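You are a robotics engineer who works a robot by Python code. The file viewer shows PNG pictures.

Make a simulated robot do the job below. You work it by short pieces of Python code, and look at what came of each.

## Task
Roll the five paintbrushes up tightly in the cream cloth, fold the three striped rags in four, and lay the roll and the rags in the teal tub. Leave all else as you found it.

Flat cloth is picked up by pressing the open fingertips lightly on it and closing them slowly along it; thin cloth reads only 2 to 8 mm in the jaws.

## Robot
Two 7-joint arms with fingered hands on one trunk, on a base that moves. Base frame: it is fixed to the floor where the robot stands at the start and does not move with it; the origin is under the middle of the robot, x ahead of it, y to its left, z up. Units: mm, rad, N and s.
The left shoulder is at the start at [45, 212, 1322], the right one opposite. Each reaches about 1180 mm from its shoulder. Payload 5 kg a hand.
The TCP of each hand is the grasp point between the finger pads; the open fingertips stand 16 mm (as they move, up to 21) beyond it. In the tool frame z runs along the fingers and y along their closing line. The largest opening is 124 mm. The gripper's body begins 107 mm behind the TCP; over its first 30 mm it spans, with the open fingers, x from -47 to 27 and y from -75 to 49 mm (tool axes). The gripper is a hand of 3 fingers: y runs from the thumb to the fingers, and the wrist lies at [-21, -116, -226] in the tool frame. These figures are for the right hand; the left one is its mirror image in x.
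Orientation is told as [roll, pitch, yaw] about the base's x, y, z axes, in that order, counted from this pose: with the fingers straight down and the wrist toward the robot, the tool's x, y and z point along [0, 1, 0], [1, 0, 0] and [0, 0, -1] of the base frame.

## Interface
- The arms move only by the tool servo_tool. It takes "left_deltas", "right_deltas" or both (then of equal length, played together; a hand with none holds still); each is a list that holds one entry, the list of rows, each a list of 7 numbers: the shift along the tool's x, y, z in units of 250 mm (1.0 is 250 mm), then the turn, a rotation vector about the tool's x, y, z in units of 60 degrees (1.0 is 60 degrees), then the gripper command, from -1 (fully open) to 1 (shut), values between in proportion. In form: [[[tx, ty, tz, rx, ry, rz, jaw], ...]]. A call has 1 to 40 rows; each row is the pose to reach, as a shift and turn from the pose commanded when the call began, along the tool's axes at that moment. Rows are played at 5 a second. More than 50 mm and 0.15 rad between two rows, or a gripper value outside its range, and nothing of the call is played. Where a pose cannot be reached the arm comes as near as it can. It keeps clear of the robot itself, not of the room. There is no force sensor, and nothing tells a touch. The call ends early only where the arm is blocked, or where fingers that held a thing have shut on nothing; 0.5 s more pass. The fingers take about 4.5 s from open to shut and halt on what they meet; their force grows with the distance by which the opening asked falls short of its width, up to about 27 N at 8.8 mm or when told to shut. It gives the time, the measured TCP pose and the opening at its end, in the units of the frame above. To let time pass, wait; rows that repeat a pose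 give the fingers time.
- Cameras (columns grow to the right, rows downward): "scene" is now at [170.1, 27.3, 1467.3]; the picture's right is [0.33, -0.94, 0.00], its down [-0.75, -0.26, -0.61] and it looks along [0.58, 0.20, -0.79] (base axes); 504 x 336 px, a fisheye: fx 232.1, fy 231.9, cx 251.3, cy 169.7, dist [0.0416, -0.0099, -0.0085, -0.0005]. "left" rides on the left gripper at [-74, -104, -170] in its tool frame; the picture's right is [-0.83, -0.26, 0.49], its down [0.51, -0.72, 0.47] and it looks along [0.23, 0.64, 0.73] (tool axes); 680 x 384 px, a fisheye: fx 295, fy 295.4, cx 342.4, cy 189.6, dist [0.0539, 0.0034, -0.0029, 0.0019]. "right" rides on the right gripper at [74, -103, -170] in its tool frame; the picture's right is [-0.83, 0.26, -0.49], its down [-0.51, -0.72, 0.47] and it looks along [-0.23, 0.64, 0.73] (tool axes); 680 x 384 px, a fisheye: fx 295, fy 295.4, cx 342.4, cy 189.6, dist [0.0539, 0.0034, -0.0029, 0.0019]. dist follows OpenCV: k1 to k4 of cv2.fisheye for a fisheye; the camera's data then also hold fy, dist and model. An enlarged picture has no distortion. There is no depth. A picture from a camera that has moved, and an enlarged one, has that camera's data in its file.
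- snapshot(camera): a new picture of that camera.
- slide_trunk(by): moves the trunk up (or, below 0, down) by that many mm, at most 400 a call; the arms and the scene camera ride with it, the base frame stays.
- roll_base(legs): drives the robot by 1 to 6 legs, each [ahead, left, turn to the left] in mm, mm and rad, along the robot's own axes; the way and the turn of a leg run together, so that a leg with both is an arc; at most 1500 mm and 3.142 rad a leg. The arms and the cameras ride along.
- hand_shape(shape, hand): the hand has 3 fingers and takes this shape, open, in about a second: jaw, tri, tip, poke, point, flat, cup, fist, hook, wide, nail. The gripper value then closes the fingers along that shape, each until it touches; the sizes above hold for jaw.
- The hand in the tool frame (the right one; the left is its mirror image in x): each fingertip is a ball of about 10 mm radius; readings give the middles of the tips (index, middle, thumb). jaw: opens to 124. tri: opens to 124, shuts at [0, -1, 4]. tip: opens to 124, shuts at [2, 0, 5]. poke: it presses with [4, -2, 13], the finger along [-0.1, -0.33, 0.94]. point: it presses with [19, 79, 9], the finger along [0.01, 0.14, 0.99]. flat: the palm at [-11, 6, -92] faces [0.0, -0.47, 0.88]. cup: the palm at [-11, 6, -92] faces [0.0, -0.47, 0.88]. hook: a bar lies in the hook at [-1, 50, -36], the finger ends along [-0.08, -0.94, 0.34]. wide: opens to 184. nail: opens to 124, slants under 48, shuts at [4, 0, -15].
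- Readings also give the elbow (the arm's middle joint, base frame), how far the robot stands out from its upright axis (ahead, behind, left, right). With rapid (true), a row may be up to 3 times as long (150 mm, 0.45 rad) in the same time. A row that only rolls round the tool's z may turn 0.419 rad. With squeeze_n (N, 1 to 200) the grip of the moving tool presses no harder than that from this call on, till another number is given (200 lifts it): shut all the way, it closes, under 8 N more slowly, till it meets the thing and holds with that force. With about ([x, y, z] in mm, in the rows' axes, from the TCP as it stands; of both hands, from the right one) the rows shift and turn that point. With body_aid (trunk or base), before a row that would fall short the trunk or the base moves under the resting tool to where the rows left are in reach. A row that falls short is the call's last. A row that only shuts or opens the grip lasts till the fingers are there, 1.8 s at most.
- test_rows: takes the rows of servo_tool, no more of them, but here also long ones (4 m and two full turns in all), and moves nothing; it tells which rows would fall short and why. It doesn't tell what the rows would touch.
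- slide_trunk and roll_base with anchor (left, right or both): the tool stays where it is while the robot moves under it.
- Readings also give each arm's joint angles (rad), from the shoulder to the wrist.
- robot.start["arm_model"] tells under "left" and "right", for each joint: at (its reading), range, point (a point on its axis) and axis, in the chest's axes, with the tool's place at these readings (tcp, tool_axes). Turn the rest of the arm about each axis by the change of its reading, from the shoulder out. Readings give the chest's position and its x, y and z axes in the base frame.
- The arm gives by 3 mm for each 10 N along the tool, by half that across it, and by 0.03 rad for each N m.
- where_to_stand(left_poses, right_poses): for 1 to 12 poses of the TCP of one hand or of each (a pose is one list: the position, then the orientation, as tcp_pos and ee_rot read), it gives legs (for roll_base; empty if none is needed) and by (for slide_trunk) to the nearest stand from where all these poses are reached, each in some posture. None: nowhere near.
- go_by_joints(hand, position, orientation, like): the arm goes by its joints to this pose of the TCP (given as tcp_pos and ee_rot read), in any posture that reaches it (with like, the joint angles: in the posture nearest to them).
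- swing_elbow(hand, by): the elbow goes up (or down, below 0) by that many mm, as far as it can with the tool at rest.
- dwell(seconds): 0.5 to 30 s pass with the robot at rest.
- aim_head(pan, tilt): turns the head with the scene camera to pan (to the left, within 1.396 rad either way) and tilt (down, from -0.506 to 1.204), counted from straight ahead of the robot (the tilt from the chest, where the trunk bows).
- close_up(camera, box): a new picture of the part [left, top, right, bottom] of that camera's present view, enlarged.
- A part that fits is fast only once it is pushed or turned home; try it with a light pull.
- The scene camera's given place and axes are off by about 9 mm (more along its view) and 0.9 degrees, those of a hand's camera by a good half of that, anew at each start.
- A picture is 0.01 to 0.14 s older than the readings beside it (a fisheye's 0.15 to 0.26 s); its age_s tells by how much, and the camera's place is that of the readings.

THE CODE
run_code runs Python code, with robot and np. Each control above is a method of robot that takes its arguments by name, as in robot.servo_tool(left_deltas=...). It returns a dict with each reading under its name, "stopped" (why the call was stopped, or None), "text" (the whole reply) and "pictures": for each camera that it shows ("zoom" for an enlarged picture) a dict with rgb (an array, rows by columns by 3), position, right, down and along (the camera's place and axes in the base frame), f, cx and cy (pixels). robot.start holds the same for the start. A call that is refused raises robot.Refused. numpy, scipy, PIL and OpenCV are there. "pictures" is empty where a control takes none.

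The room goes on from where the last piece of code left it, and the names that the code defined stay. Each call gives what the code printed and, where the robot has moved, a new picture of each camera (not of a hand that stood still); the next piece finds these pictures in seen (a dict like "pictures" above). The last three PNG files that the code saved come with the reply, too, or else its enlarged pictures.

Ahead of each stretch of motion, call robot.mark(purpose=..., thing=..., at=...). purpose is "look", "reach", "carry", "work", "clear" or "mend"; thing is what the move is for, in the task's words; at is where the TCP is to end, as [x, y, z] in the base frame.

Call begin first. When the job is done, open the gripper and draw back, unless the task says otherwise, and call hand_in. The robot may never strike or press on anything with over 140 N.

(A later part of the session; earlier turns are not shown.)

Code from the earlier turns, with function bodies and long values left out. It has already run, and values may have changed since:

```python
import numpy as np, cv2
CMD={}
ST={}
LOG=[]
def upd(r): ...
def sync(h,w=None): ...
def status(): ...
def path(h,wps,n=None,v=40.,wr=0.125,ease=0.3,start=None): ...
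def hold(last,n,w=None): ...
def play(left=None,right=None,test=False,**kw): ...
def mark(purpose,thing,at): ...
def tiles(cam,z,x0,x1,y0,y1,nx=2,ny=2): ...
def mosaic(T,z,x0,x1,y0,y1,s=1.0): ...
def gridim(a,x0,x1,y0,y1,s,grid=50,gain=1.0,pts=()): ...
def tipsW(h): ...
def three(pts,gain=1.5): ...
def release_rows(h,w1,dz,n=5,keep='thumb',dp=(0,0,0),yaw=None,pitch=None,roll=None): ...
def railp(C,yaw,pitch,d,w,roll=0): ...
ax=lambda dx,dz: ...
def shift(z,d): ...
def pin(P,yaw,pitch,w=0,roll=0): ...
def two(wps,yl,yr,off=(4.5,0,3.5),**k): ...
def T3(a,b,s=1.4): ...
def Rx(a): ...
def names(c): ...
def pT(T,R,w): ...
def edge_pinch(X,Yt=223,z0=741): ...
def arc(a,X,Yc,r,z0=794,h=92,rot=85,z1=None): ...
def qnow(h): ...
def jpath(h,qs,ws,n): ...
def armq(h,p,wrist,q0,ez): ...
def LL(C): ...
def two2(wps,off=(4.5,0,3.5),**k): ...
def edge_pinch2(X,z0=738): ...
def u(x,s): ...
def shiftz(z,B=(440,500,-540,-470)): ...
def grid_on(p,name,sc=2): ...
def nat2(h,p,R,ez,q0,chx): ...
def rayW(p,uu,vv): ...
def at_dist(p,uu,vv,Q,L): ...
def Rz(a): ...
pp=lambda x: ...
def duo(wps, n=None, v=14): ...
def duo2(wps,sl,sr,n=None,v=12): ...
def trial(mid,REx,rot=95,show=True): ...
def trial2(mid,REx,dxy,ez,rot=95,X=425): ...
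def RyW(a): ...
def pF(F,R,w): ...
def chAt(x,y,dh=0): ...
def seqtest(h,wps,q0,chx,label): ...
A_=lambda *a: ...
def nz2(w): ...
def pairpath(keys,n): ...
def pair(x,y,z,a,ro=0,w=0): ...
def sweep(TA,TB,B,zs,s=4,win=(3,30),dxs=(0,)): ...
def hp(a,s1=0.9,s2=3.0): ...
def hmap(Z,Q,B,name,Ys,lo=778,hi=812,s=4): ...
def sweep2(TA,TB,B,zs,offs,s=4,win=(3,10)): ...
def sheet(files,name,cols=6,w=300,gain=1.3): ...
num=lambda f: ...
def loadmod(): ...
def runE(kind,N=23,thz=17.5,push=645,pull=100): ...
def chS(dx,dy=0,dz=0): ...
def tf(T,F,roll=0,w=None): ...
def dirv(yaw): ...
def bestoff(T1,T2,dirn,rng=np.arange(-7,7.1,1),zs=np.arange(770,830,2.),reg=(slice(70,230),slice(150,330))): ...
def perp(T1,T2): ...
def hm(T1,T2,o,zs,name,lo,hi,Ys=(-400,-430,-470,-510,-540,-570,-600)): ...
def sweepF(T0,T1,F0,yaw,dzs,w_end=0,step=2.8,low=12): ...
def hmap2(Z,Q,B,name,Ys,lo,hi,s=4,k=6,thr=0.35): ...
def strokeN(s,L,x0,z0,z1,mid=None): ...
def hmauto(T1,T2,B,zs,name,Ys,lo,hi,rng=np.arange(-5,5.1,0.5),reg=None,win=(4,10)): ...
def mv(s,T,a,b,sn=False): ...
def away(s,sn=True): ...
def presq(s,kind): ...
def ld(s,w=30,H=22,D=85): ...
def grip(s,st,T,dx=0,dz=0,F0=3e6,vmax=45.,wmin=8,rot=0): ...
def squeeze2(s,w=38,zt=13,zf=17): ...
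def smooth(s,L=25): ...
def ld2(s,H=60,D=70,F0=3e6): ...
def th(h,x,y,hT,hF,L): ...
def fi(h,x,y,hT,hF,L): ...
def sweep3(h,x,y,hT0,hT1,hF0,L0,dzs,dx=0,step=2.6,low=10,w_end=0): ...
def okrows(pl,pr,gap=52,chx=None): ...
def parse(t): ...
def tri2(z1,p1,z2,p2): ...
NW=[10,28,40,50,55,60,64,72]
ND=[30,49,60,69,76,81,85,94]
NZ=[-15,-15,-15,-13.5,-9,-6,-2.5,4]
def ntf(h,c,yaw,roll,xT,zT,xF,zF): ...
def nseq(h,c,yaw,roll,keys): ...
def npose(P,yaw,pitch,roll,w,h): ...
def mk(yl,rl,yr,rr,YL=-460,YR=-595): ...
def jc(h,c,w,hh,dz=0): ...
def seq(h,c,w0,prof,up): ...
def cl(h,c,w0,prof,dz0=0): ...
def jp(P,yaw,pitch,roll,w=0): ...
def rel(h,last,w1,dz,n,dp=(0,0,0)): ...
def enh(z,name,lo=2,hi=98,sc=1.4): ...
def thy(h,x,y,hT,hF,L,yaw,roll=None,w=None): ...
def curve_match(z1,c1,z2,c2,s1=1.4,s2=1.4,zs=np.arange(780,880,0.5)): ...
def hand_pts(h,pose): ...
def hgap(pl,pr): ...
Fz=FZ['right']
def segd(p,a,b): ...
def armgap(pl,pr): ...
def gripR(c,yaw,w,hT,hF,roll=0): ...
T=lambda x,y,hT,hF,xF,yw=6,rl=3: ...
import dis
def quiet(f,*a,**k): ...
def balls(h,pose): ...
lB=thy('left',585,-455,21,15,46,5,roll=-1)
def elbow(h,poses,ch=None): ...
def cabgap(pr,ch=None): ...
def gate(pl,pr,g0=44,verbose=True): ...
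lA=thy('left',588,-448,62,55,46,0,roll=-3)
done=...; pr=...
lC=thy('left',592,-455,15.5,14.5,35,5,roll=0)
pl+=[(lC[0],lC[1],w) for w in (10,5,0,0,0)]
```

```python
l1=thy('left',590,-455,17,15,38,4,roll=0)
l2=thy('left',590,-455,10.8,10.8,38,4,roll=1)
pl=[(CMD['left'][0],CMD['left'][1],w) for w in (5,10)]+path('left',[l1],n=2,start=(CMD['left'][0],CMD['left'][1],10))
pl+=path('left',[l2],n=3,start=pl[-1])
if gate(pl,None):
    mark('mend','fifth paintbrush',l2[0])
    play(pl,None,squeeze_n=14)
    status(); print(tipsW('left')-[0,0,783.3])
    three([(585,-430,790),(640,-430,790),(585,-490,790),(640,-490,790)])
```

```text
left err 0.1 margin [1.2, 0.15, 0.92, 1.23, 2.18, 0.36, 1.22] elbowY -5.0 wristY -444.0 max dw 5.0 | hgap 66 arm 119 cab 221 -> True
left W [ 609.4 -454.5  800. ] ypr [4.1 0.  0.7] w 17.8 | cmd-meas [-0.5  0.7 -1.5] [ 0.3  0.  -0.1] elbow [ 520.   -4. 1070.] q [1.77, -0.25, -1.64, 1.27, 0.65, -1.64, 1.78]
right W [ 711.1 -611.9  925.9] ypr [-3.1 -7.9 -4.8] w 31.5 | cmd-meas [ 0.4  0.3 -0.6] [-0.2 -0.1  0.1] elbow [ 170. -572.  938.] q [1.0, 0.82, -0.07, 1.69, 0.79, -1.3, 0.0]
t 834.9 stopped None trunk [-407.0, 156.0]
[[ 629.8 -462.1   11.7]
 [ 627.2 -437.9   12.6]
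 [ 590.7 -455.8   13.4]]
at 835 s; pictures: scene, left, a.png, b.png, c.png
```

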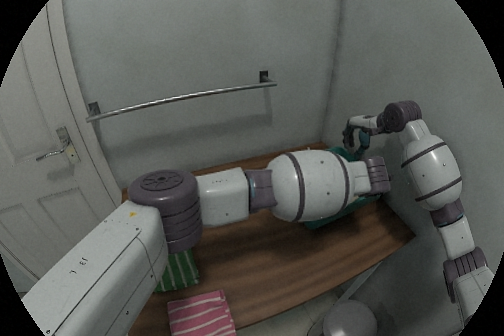

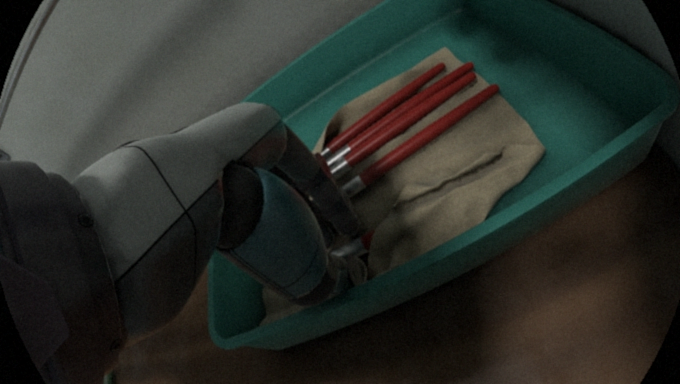

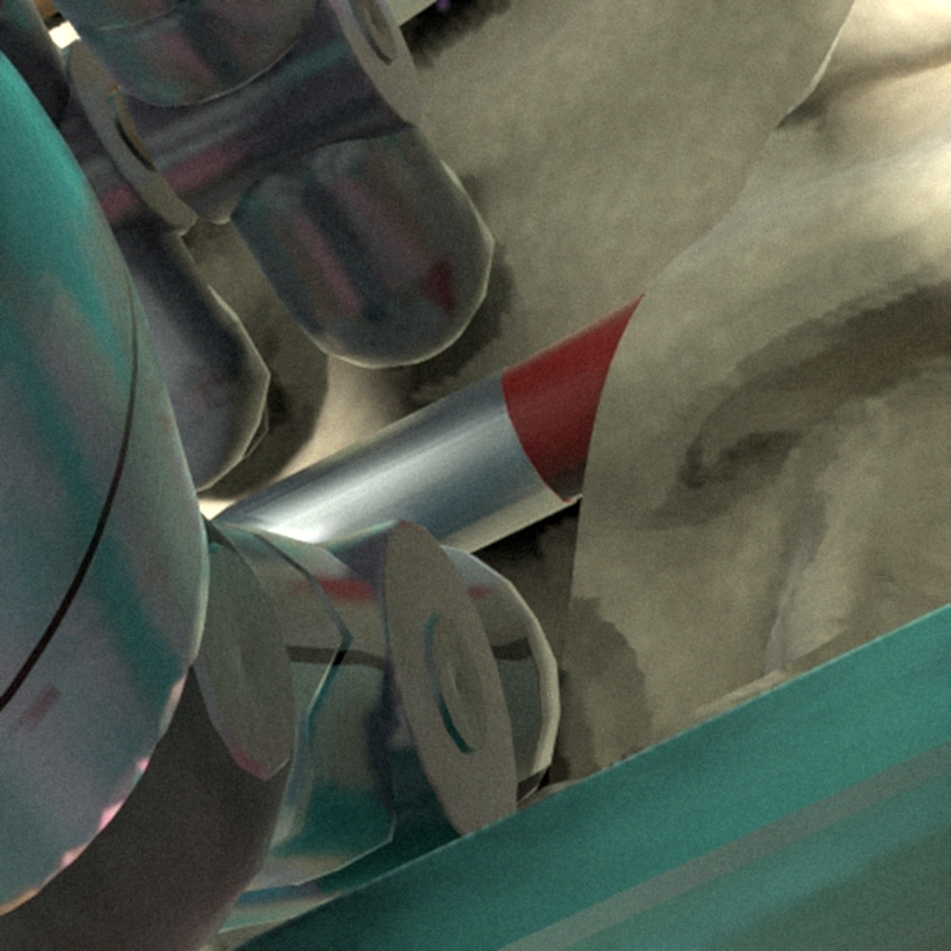

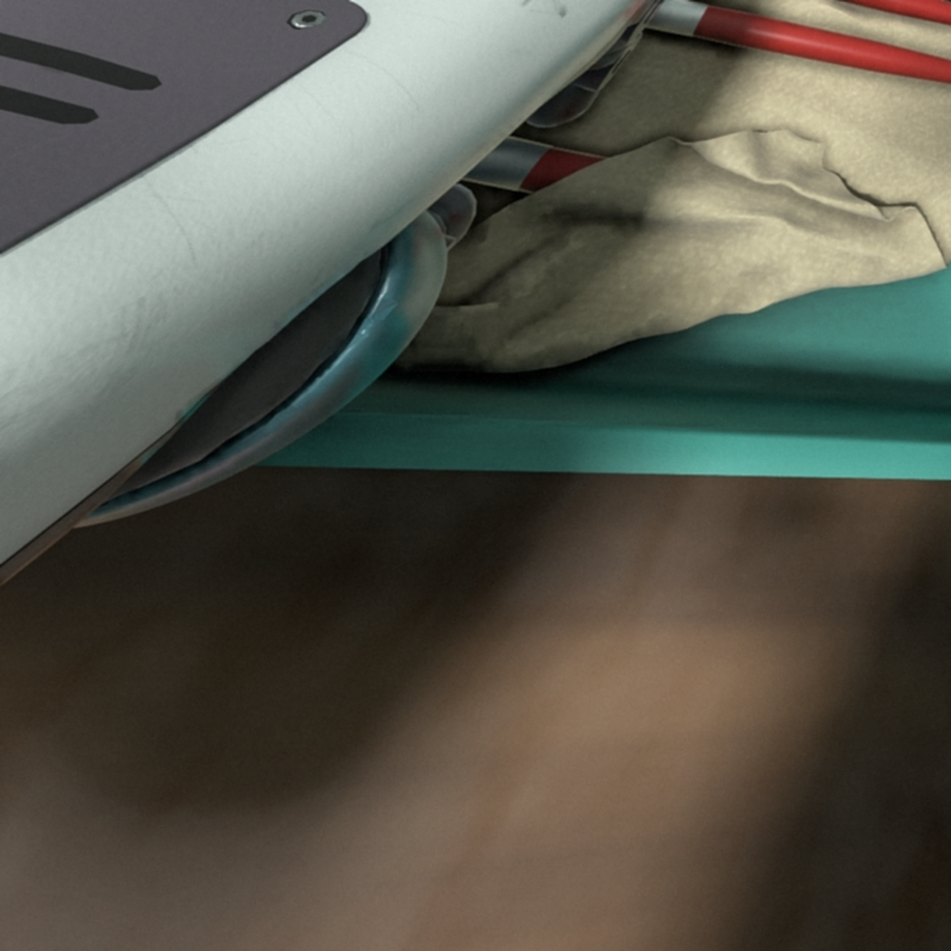

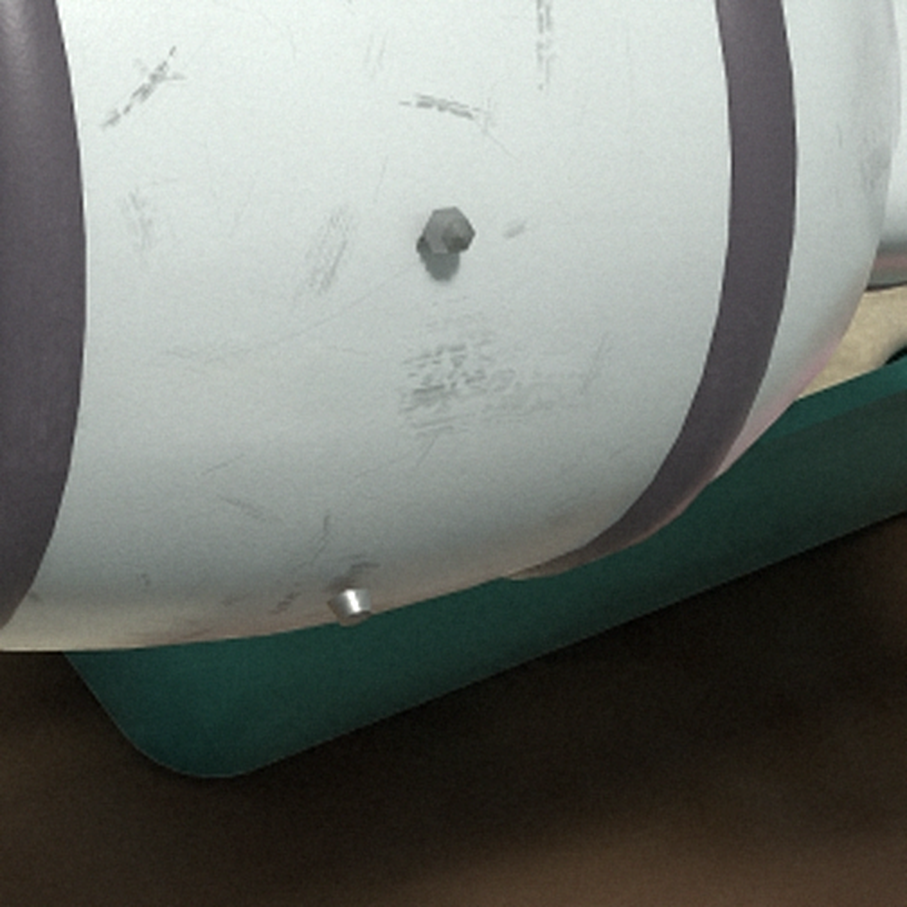

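```python
p_,R_,_=CMD['left']
pl=[(p_+[0,0,0.6],R_,13),(p_+[0,0,1.0],R_,8),(p_+[0,0,1.0],R_,3),(p_+[0,0,1.0],R_,3),(p_+[0,0,1.0],R_,3)]
mark('mend','fifth paintbrush',p_)
play(pl,None,squeeze_n=14)
status(); print(tipsW('left')-[0,0,783.3], ST['left_fingertips'])
if ST['left_grip_width']>7:
    l3=jp((605,-453,783.3+24),1,3,-4,3)
    pl=path('left',[(p_+[0,0,6],R_,3),l3],n=5)
    if gate(pl,None): play(pl,None,squeeze_n=14)
    status(); print(ST['left_fingertips'])
three([(570,-410,790),(680,-410,790),(570,-640,790),(680,-640,790)])
```

```text
left W [ 609.2 -454.4  799.9] ypr [ 4.1 -0.1  0.8] w 10.7 | cmd-meas [-0.3  0.7 -0.4] [ 0.2  0.1 -0.1] elbow [ 520.   -4. 1070.] q [1.77, -0.25, -1.64, 1.27, 0.65, -1.65, 1.78]
right W [ 711.1 -611.9  925.8] ypr [-3.1 -7.9 -4.8] w 31.5 | cmd-meas [ 0.3  0.3 -0.5] [-0.2 -0.1  0.1] elbow [ 170. -572.  938.] q [1.0, 0.82, -0.07, 1.69, 0.79, -1.3, 0.0]
t 836.8 stopped None trunk [-407.0, 156.0]
[[ 623.  -462.6   11.7]
 [ 622.8 -437.6   12.3]
 [ 597.1 -454.9   14.9]] [[-9.2, 13.1, 4.8], [15.7, 14.7, 4.5], [0.4, -12.2, 1.7]]
left err 0.2 margin [1.19, 0.16, 0.93, 1.16, 2.2, 0.36, 1.23] elbowY -4.0 wristY -444.0 max dw 0.0 | hgap 76 arm 116 cab 220 -> True
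STOPPED stopped in row 5 (left hand): the held thing left the tool; the commanded pose is now the measured one time: 838.3
left_tcp_pos: [992.9, 324.5, 811.7]
left_ee_rot: [-0.073, 0.051, 1.862]
left_grip_width: 5.1
left_shape: jaw
left_fingertips: [[-9.3, 10.8, 4.6], [15.0, 11.2, 5.0], [-0.2, -12.1, 3.6]]
left_joint angles: [1.763, -0.182, -1.6, 1.356, 0.663, -1.578, 1.775]
left_elbow: [553.0, 126.0, 1068.0]
right_tcp_pos: [1117.2, 468.9, 925.4]
right_ee_rot: [-0.084, -0.138, 1.789]
right_grip_width: 31.5
right_shape: jaw
right_fingertips: [[9.0, 24.9, 4.9], [-15.1, 24.9, 5.8], [-0.4, -25.9, 2.6]]
right_joint angles: [0.995, 0.815, -0.072, 1.689, 0.789, -1.299, 0.0]
right_elbow: [1224.0, -64.2, 938.0]
left joints allow a turn about the tool's z of: [2.793, -0.698]
trunk travel left (down, up): [-408
left W [ 605.5 -453.6  811.7] ypr [ 1.1  2.9 -4.2] w 5.1 | cmd-meas [0. 0. 0.] [0. 0. 0.] elbow [ 533.   23. 1068.] q [1.76, -0.18, -1.6, 1.36, 0.66, -1.58, 1.77]
right W [ 711.2 -612.1  925.4] ypr [-3.1 -7.9 -4.8] w 31.5 | cmd-meas [ 0.2  0.6 -0.1] [-0.2 -0.1  0.1] elbow [ 169. -572.  938.] q [0.99, 0.81, -0.07, 1.69, 0.79, -1.3, 0.0]
t 838.3 stopped stopped in row 5 (left hand): the held thing left the tool; the commanded pose is now the measured one trunk [-408.0, 155.0]
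[[-9.3, 10.8, 4.6], [15.0, 11.2, 5.0], [-0.2, -12.1, 3.6]]
at 838 s; pictures: scene, left, a.png, b.png, c.png
```

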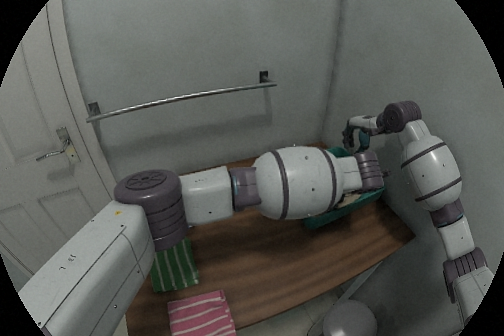

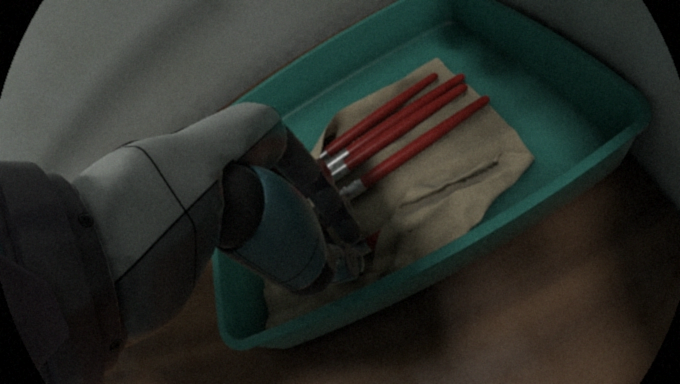

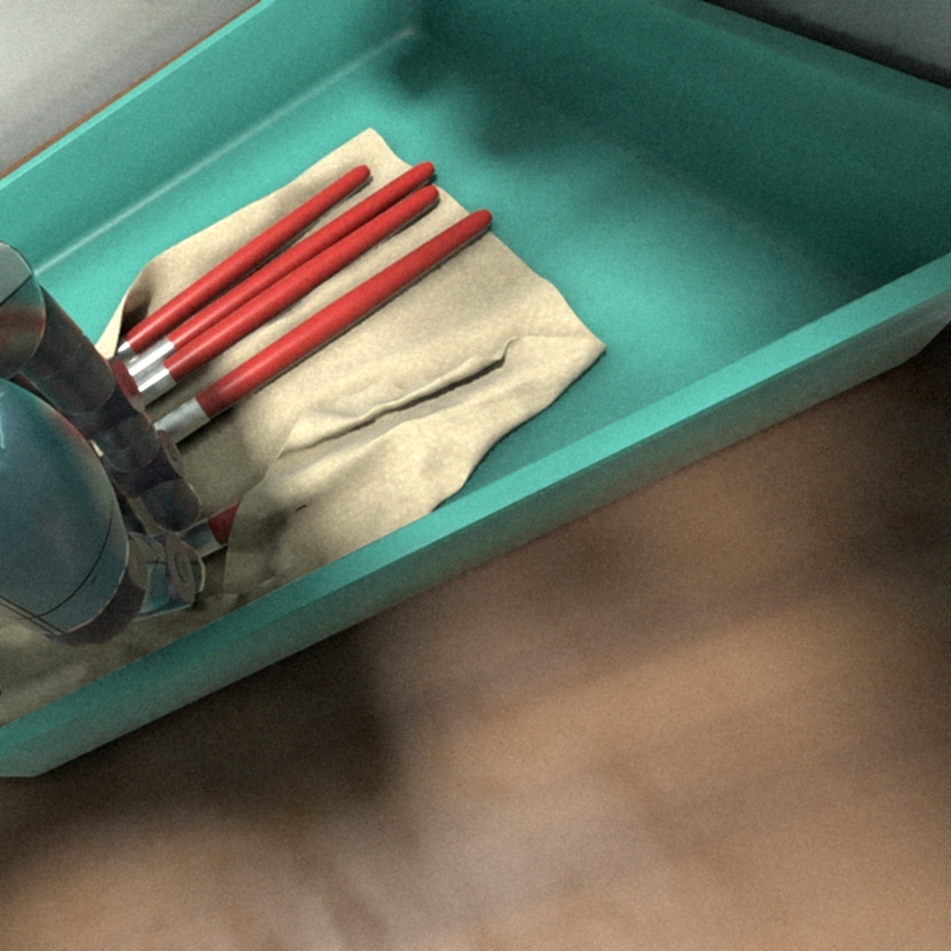

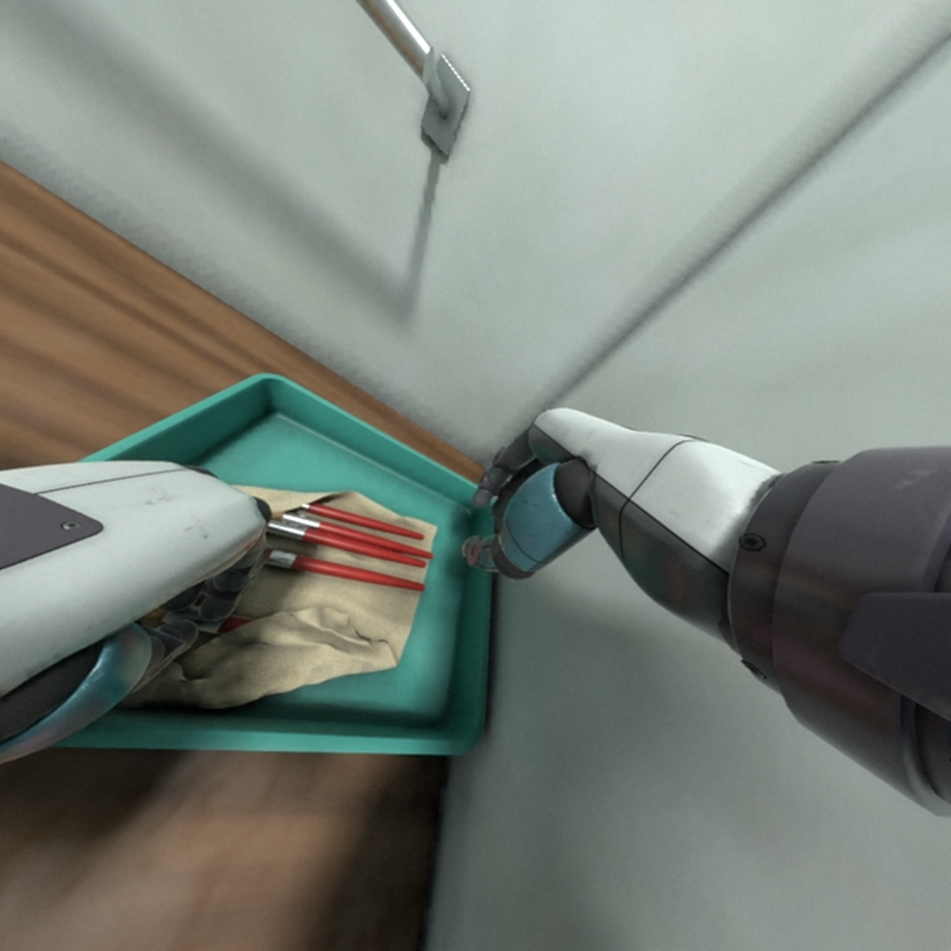

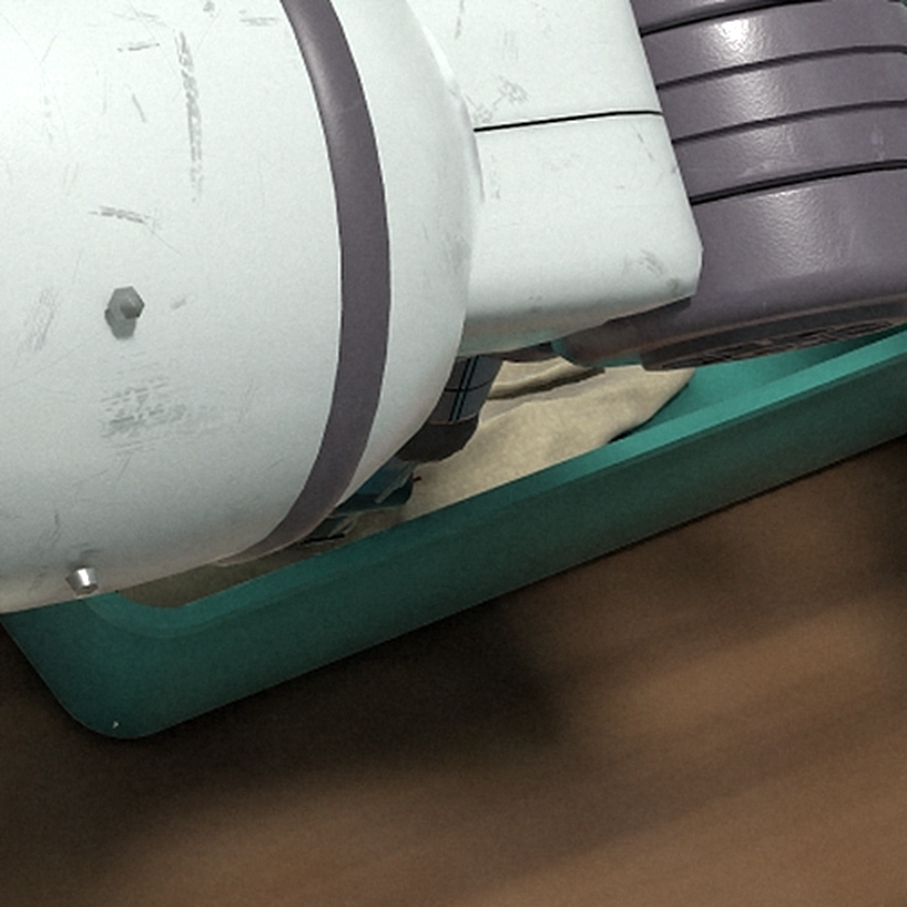

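```python
def src(f):
    out=[]
    for i in dis.get_instructions(f):
        if i.opname in('LOAD_GLOBAL','LOAD_FAST','LOAD_CONST','LOAD_ATTR','LOAD_METHOD','STORE_FAST','LOAD_DEREF'): out.append(('=' if i.opname=='STORE_FAST' else '')+str(i.argval))
        elif i.opname in('BINARY_OP','COMPARE_OP'): out.append(i.argrepr)
        elif i.opname in ('CALL','RETURN_VALUE','BINARY_SUBSCR','UNARY_NEGATIVE'): out.append({'CALL':'()','RETURN_VALUE':'RET','BINARY_SUBSCR':'[]','UNARY_NEGATIVE':'neg'}[i.opname])
    return ' '.join(out)
for f in (nz2,npose,ntf,nseq,thy,tf,sweep3,release_rows,hold): print(f.__name__,':',src(f),'\n')
print(NW,ND,NZ)
```

```text
nz2 : float np interp w (25, 40, 50, 57, 64, 73) (775.9, 776.1, 778.3, 783.7, 790.0, 795.3) () () RET 

npose : ori roll () =R np asarray P float () R np array (0, 0, -15.0) () @ - RET 

ntf : np hypot - - () =D float np interp D ND NW () () =w ori yaw np degrees np arctan2 - - () () roll () =R np array np array c () dirv yaw () None 2 + * 2 / + + 2 / () right bool(==) 3 -3 =sx np array sx 0 np interp w NW NZ () () @ - RET 

nseq : =out zip keys 1 None keys None -1 () range 1 n 1 + () append ntf np array a () np array b () np array a () - k * n / + () out RET 

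thy : np array FZ h [] hT + () dirv yaw () L * + =F FZ h [] hF + F 2 tf roll ROLL h [] w () RET roll w () RET 

tf : np asarray T float () =T np asarray F float () T - =d np linalg norm d () =L ori np degrees np arctan2 d 1 [] d 0 [] () () np degrees np arcsin d 2 [] neg L / () () roll () =R + 2 / R np array (0, 0, 4.4) () @ - max L 20 - 0 () RET w RET 

sweep3 : np sqrt 20 w_end + 2 ** dzs 2 ** - () =L1 int np ceil - step / () () =n =out range 1 n 1 + () =k / =f L0 - f * + =L np clip L0 L - low - - low - / 0 1 () =g dirv YAW h [] () dx * f * =d out append th d 0 [] + y d 1 [] + hT0 - f * + dzs - hF0 - g * + L () () out RET 

release_rows : CMD h [] =w np array angs R () () =a np array yaw a 0 [] yaw pitch a 1 [] pitch roll a 2 [] roll () =b =out -1 1 0 ('thumb', 'fingers', None) keep [] R np array 0 2 / 9 + * 4.5 () @ + =P0 range 1 n 1 + () =k k n / =f ori a - f * + =Rk w - f * + =wk out append P0 np array dp () f * + 0 0 dz f * + Rk np array 0 sg wk 2 / 9 + * 4.5 () @ - Rk wk () out RET 

hold : range n () 0 [] last 1 [] w last 2 [] w =_ RET =_ 

[10, 28, 40, 50, 55, 60, 64, 72] [30, 49, 60, 69, 76, 81, 85, 94] [-15, -15, -15, -13.5, -9, -6, -2.5, 4]
at 838 s; pictures: none, as the robot has not moved
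```

```python
sync('left',5)
lU=jp((622,-448,783.3+88),2,8,-4,40)
pl=path('left',[lU],n=7)
if gate(pl,None):
    mark('mend','fifth paintbrush',lU[0])
    play(pl,None,squeeze_n=200)
    r=robot.hand_shape(shape='nail',hand='left'); upd(r); sync('left',120)
    status(); print(ST['left_fingertips'])
    B=(540,700,-560,-360)
    gridim(mosaic(tiles('left',790,*B,2,2),790,*B,s=5),*B,5,grid=10,gain=1.7).save('a.png')
```

```text
left err 0.1 margin [1.14, 0.22, 0.98, 1.16, 2.08, 0.38, 1.23] elbowY 24.0 wristY -417.0 max dw 5.9 | hgap 46 arm 128 cab 221 -> True
left W [ 622.3 -447.7  875.4] ypr [ 2.1  7.7 -3.9] w 110.0 | cmd-meas [0. 0. 0.] [0. 0. 0.] elbow [ 544.   29. 1096.] q [1.82, -0.17, -1.49, 1.34, 0.78, -1.63, 1.7]
right W [ 711.2 -612.   925.6] ypr [-3.1 -7.9 -4.8] w 31.5 | cmd-meas [ 0.2  0.5 -0.3] [-0.2 -0.1  0.1] elbow [ 169. -572.  938.] q [0.99, 0.81, -0.07, 1.69, 0.79, -1.3, 0.0]
t 841.1 stopped None trunk [-408.0, 155.0]
[[-0.6, 69.9, 3.5], [13.2, -3.3, -51.9], [-0.2, -71.4, 1.6]]
at 842 s; pictures: scene, left, a.png
```

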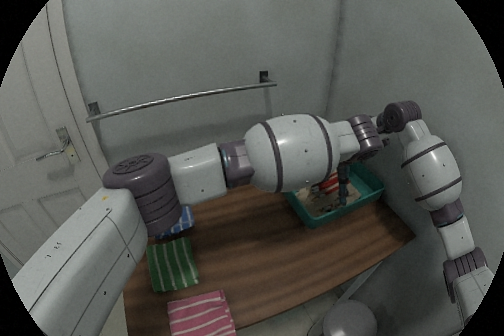

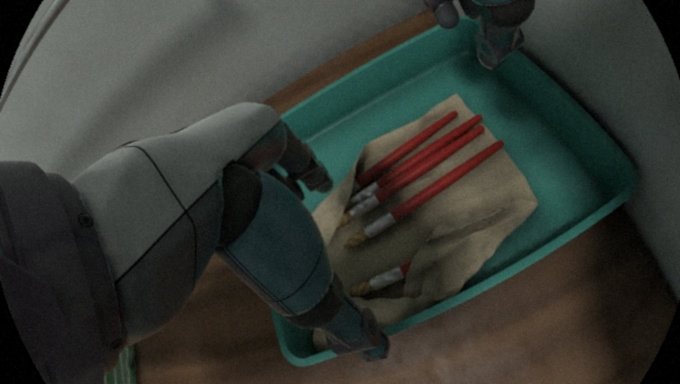

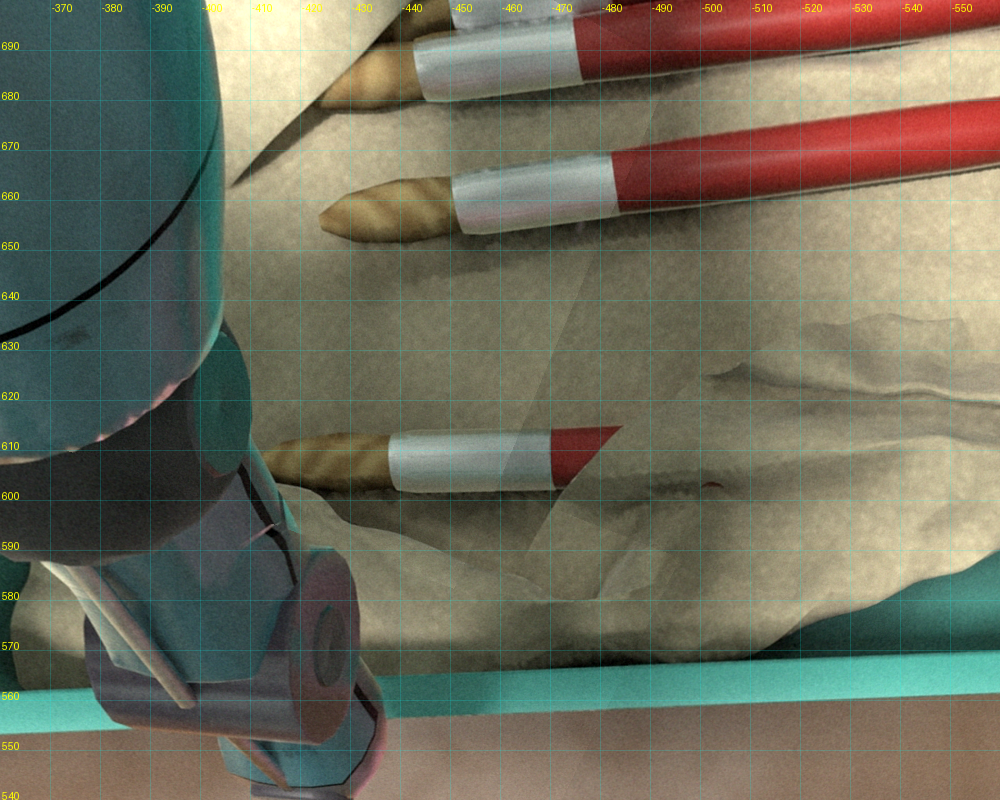

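```python
print(npose((610,-456,800),1,8,0,24,'left'))
n1=npose((615,-452,852),1,9,-2,45,'left')
n2=npose((610.5,-456,815),1,8,0,25,'left')
n3=npose((610.5,-456,800),1,8,0,24,'left')
p_,R_,_=CMD['left']
pl=[(p_+[-1,-1,-1],R_,50)]+path('left',[n1,n2,n3],n=8,start=(p_+[-1,-1,-1],R_,50))
pl2=pl
ok=gate(pl[1:],None)
print([round(q[2]) for q in pl])
```

```text
(array([ 607.9, -456. ,  785.1]), array([[-0. ,  1. , -0.1],
       [ 1. ,  0. , -0. ],
       [-0. , -0.1, -1. ]]), 24)
left err 0.1 margin [1.15, 0.18, 0.98, 1.18, 2.08, 0.38, 1.31] elbowY 6.0 wristY -436.0 max dw 70.8 | hgap 50 arm 105 cab 221 -> True
[50, 49, 48, 46, 41, 34, 27, 24, 24]
at 842 s; pictures: none, as the robot has not moved
```

```python
CMD['left'][2]=112
n1=npose((616,-453,866),1,9,-2,50,'left')
pl=path('left',[n1],n=12,ease=0.1)
pl+=path('left',[n2,n3],n=8,start=pl[-1])
pl=[(q[0],q[1],w) for q,w in zip(pl,list(np.linspace(107,50,12))+[45,40,35,30,26,24,24,24])]
if gate(pl,None):
    mark('mend','fifth paintbrush',n3[0])
    play(pl,None,squeeze_n=200)
    status(); print(tipsW('left')-[0,0,783.3], ST['left_fingertips'])
    three([(585,-430,790),(640,-430,790),(585,-490,790),(640,-490,790)])
```

```text
left err 0.1 margin [1.15, 0.18, 0.98, 1.17, 2.07, 0.38, 1.31] elbowY 6.0 wristY -436.0 max dw 5.2 | hgap 47 arm 105 cab 221 -> True
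left W [ 608.4 -456.4  785.8] ypr [1.  8.3 0. ] w 24.1 | cmd-meas [ 0.   0.3 -0.7] [ 0.  -0.3  0. ] elbow [ 520.    5. 1061.] q [1.74, -0.23, -1.59, 1.23, 0.74, -1.56, 1.67]
right W [ 711.1 -611.8  926.1] ypr [-3.1 -7.9 -4.8] w 31.5 | cmd-meas [ 0.3  0.2 -0.8] [-0.2 -0.1  0.1] elbow [ 169. -572.  939.] q [0.99, 0.81, -0.07, 1.69, 0.79, -1.3, 0.0]
t 847.0 stopped None trunk [-408.0, 155.0]
[[ 631.9 -460.7   13.9]
 [ 612.1 -443.3   59.3]
 [ 587.6 -459.7   21.7]] [[-4.7, 21.5, -14.7], [13.0, -4.3, -56.8], [-3.0, -23.4, -16.0]]
at 848 s; pictures: scene, left, a.png, b.png, c.png
```

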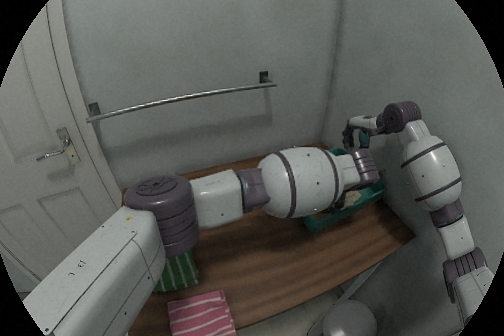

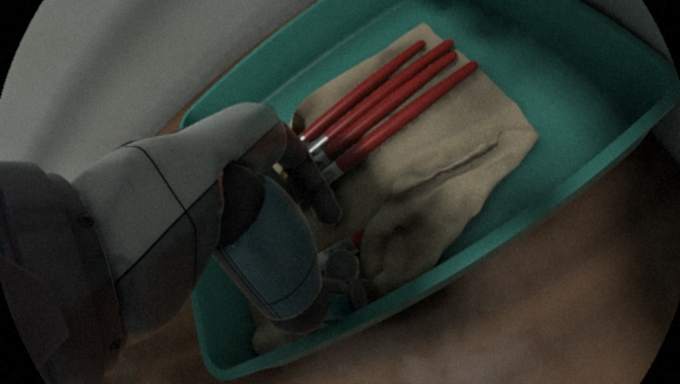

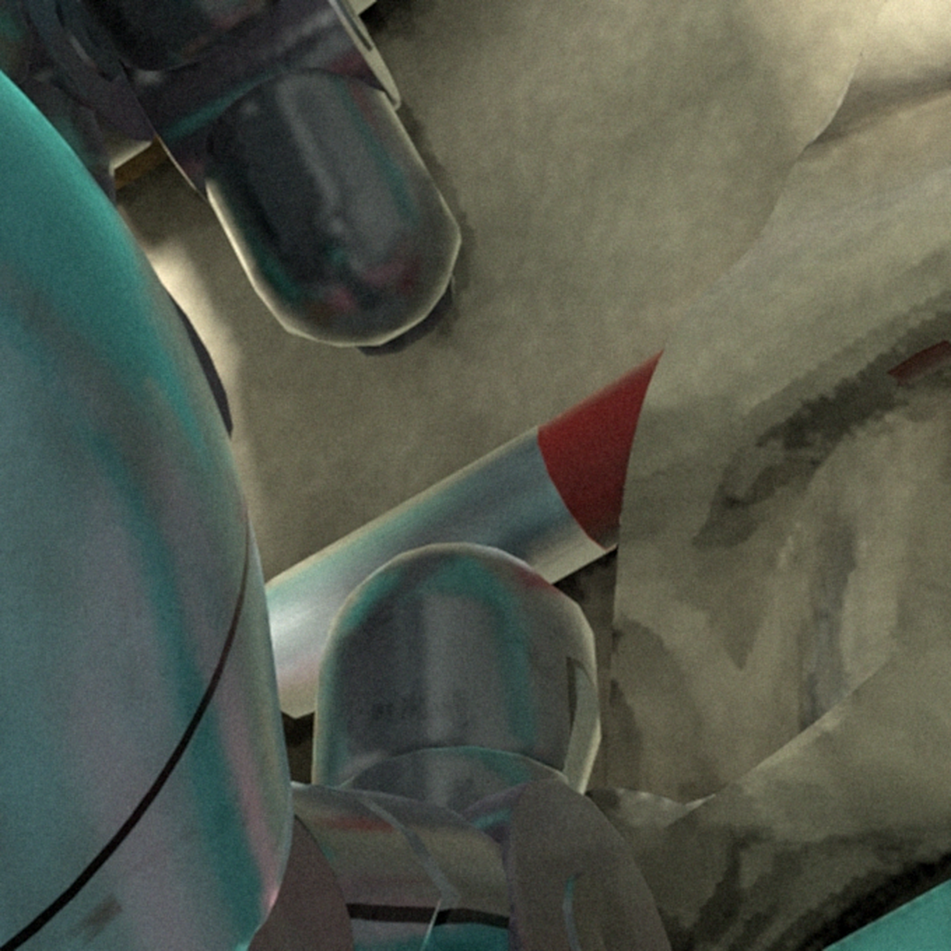

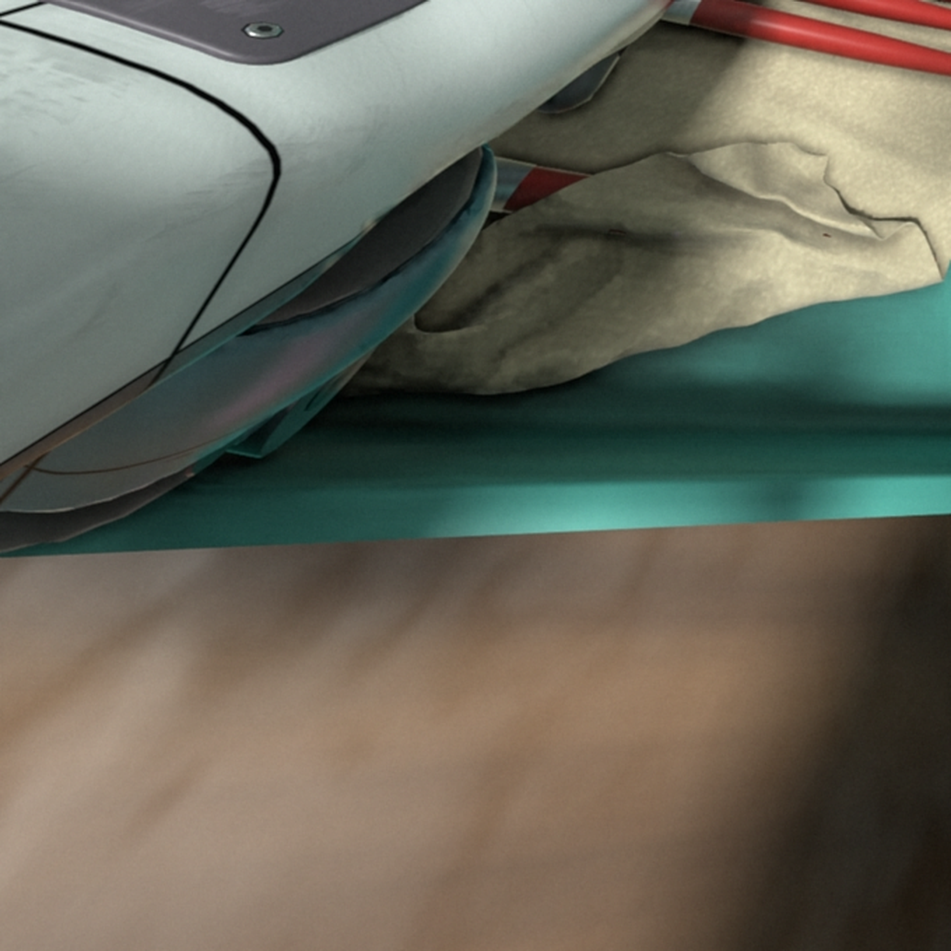

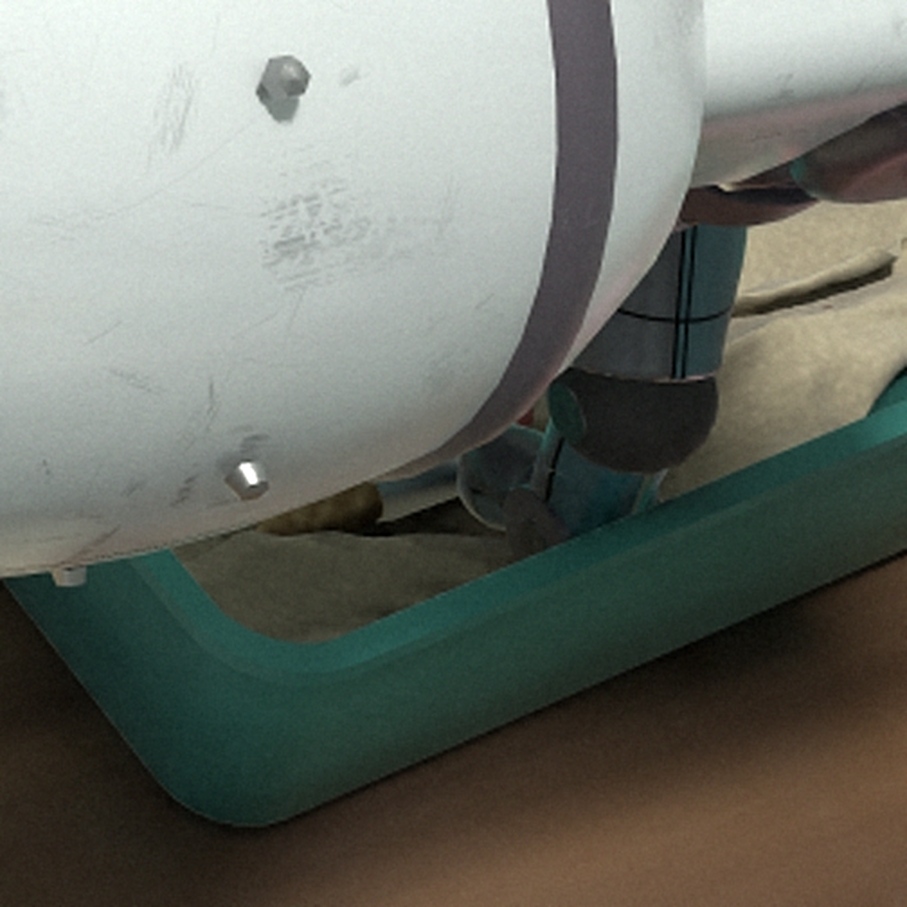

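```python
pl=[npose((614,-455,799.2),0,5,0,23,'left'),npose((618,-455,798),-1,2,0,21,'left'),npose((620.5,-455,797.2),-2,0,0,18,'left'),npose((620.5,-455,797.0),-2,0,0,18,'left')]
pl+=hold(pl[-1],4,0)
if gate(pl[:4],None):
    mark('mend','fifth paintbrush',pl[-1][0])
    play(pl,None,squeeze_n=8)
    status(); print(tipsW('left')-[0,0,783.3], ST['left_fingertips'])
    three([(585,-430,790),(650,-430,790),(585,-490,790),(650,-490,790)])
```

```text
left err 0.1 margin [1.21, 0.18, 0.91, 1.21, 2.16, 0.45, 1.3] elbowY 7.0 wristY -434.0 max dw 3 | hgap 65 arm 136 cab 220 -> True
left W [ 620.3 -455.6  782.6] ypr [-2.2  0.2  0. ] w 4.3 | cmd-meas [ 0.2  0.6 -0.6] [-0.  -0.2  0.2] elbow [ 519.   11. 1049.] q [1.72, -0.21, -1.61, 1.27, 0.58, -1.56, 1.66]
right W [ 711.1 -611.9  925.7] ypr [-3.1 -7.9 -4.8] w 31.5 | cmd-meas [ 0.3  0.3 -0.4] [-0.2 -0.1  0.1] elbow [ 169. -572.  938.] q [0.99, 0.81, -0.07, 1.69, 0.79, -1.3, 0.0]
t 851.5 stopped None trunk [-408.0, 155.0]
[[ 631.2 -461.4   13.2]
 [ 617.6 -442.5   69.6]
 [ 604.9 -457.6   15.4]] [[-5.3, 11.0, -13.9], [13.0, -3.5, -70.3], [-2.5, -15.4, -16.0]]
at 852 s; pictures: scene, left, a.png, b.png, c.png
```

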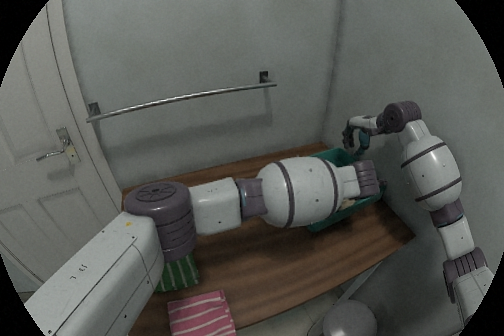

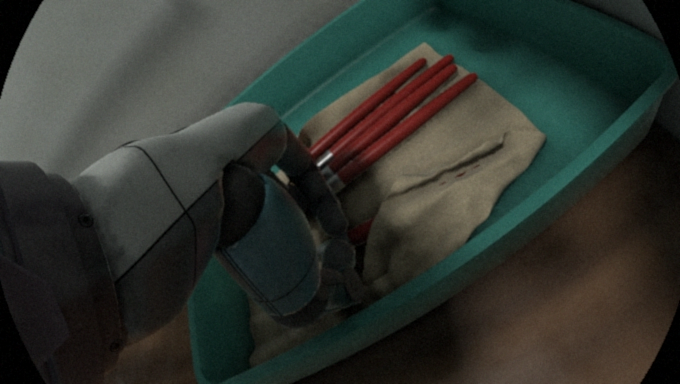

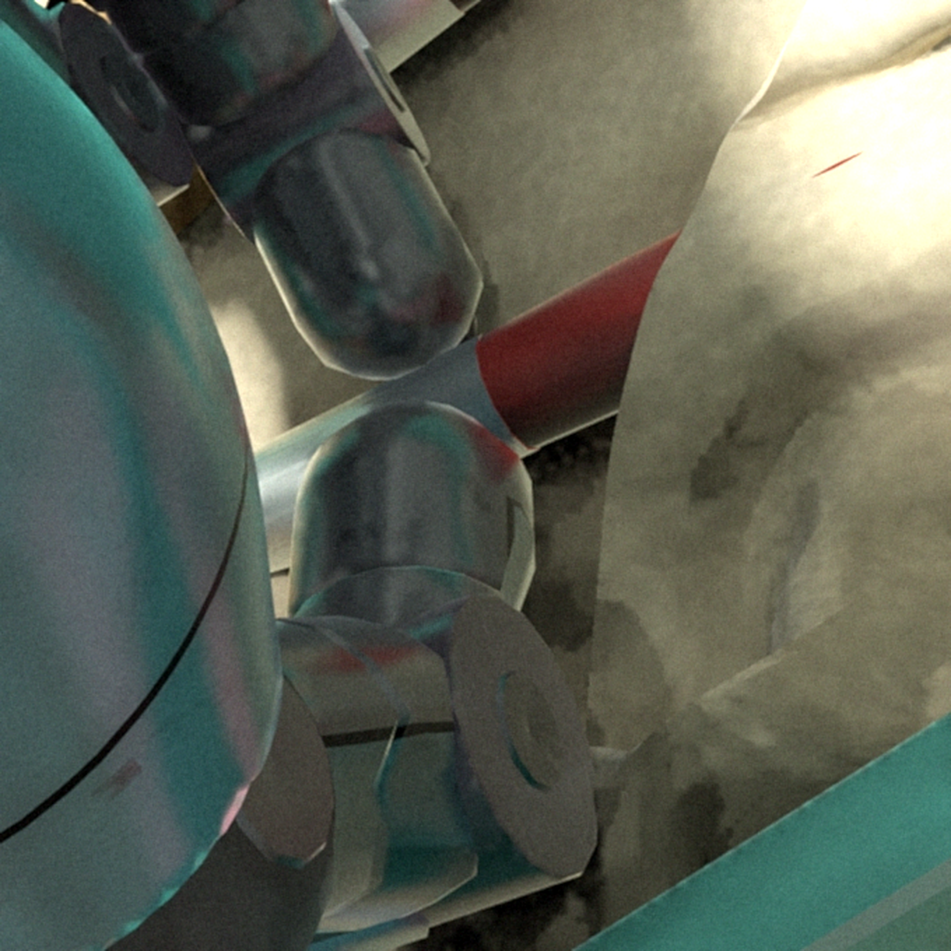

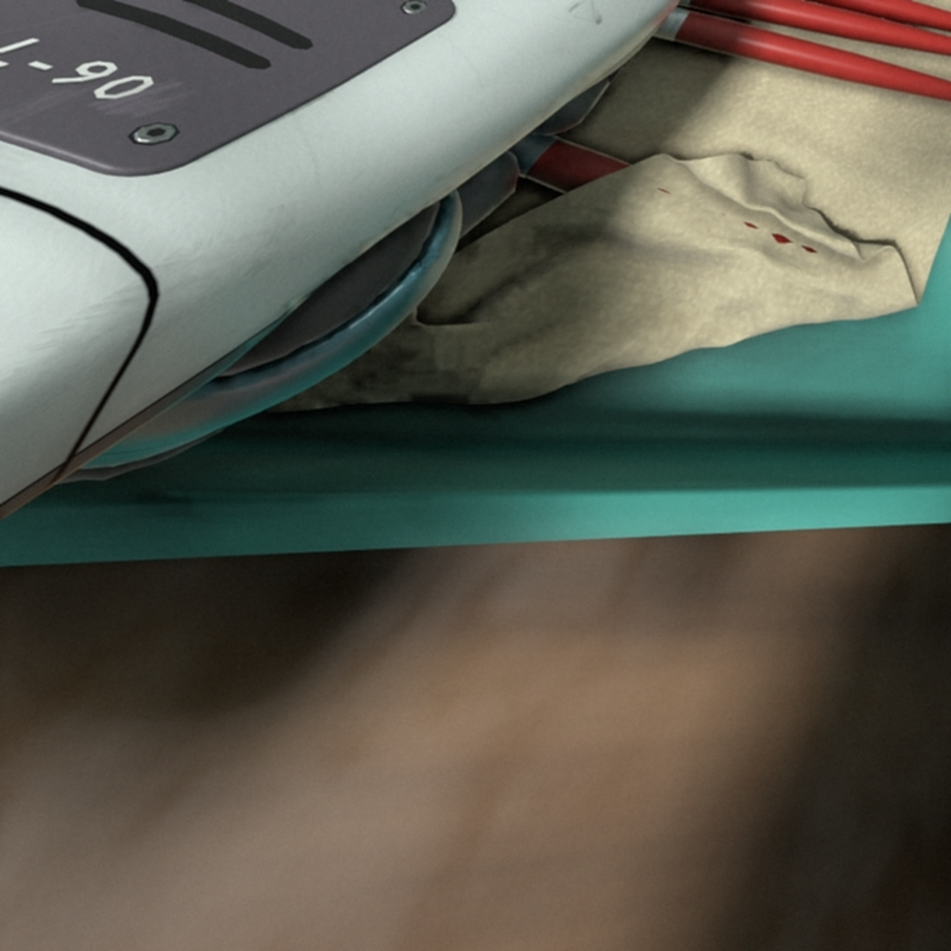

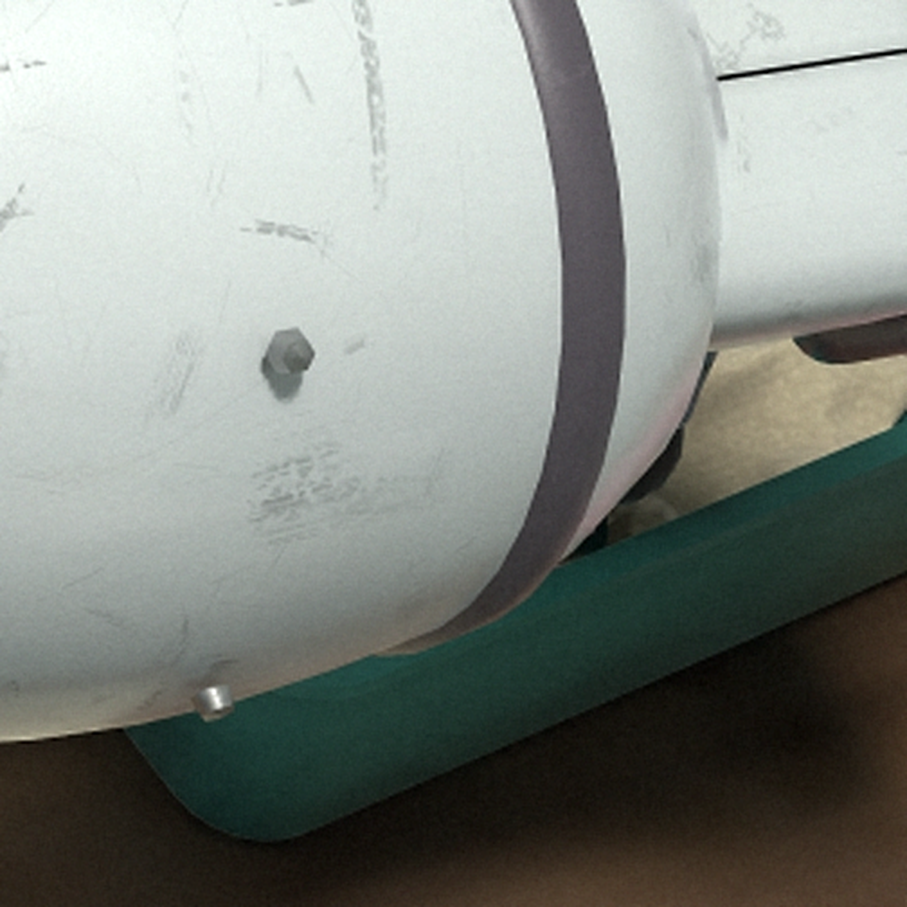

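```python
print(type(LOG),len(LOG)); 
e=LOG[10]; print(type(e), (list(e.keys()) if isinstance(e,dict) else e))
for e in LOG[:45]:
    if isinstance(e,dict):
        print(round(e.get('time',0),1),[(h,e.get(h+'_shape'),e.get(h+'_grip_width'),np.round(e.get(h+'_tcp_pos',[0,0,0])[2],1),e.get(h+'_fingertips')) for h in('left','right') if e.get(h+'_shape')=='nail' and e.get(h+'_grip_width',99)<30])
```

```text
<class 'list'> 225
<class 'str'> time: 55.6
left_tcp_pos: [541.4, 426.4, 776.0]
left_ee_rot: [0.002, -0.002, 1.89]
left_grip_width: 24.8
left_shape: nail
left_fingertips: [[-5.1, 21.8, -14.5], [13.1, -4.6, -56.6], [-2.7, -23.6, -16.6]]
left_joint angles: [1.037, 0.161, -0.829, 1.26, 0.131, -1.239, 0.855]
left_elbow: [371.0, -91.9, 981.0]
right_tcp_pos: [602.3, 98.7, 776.8]
right_ee_rot: [0.0, -0.002, -2.896]
right_grip_width: 25.9
right_shape: nail
right_fingertips: [[5.6, 22.7, -14.7], [-13.3, -4.6, -56.3], [3.4, -24.5, -16.1]]
right_joint angles: [0.75, 0.572, -0.84, 1.902, 1.131, -1.243, -0.737]
right_elbow: [1095.1, -66.9, 954.9]
left joints allow a turn about the tool's z of: [1.92, -1.571]
right joints allow a turn about the tool's z of: [2.269, -1.047]
trunk travel left (down, up): [-509.0, 55.0]
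robot x, y, heading: [710.9, -401.6, 1.793]
stands out: [920.0, 260.0, 360.0, 540.0]
chest position: [705.0, -376.5, 1329.3]
chest axes: [[-0.2103, 0.9268, -0.311], [-0.9752, -0.2213, -0.0001], [-0.0689, 0.3033, 0.9504]]
head pan, tilt: [-0.199, 0.681]
at 852 s; pictures: none, as the robot has not moved
```

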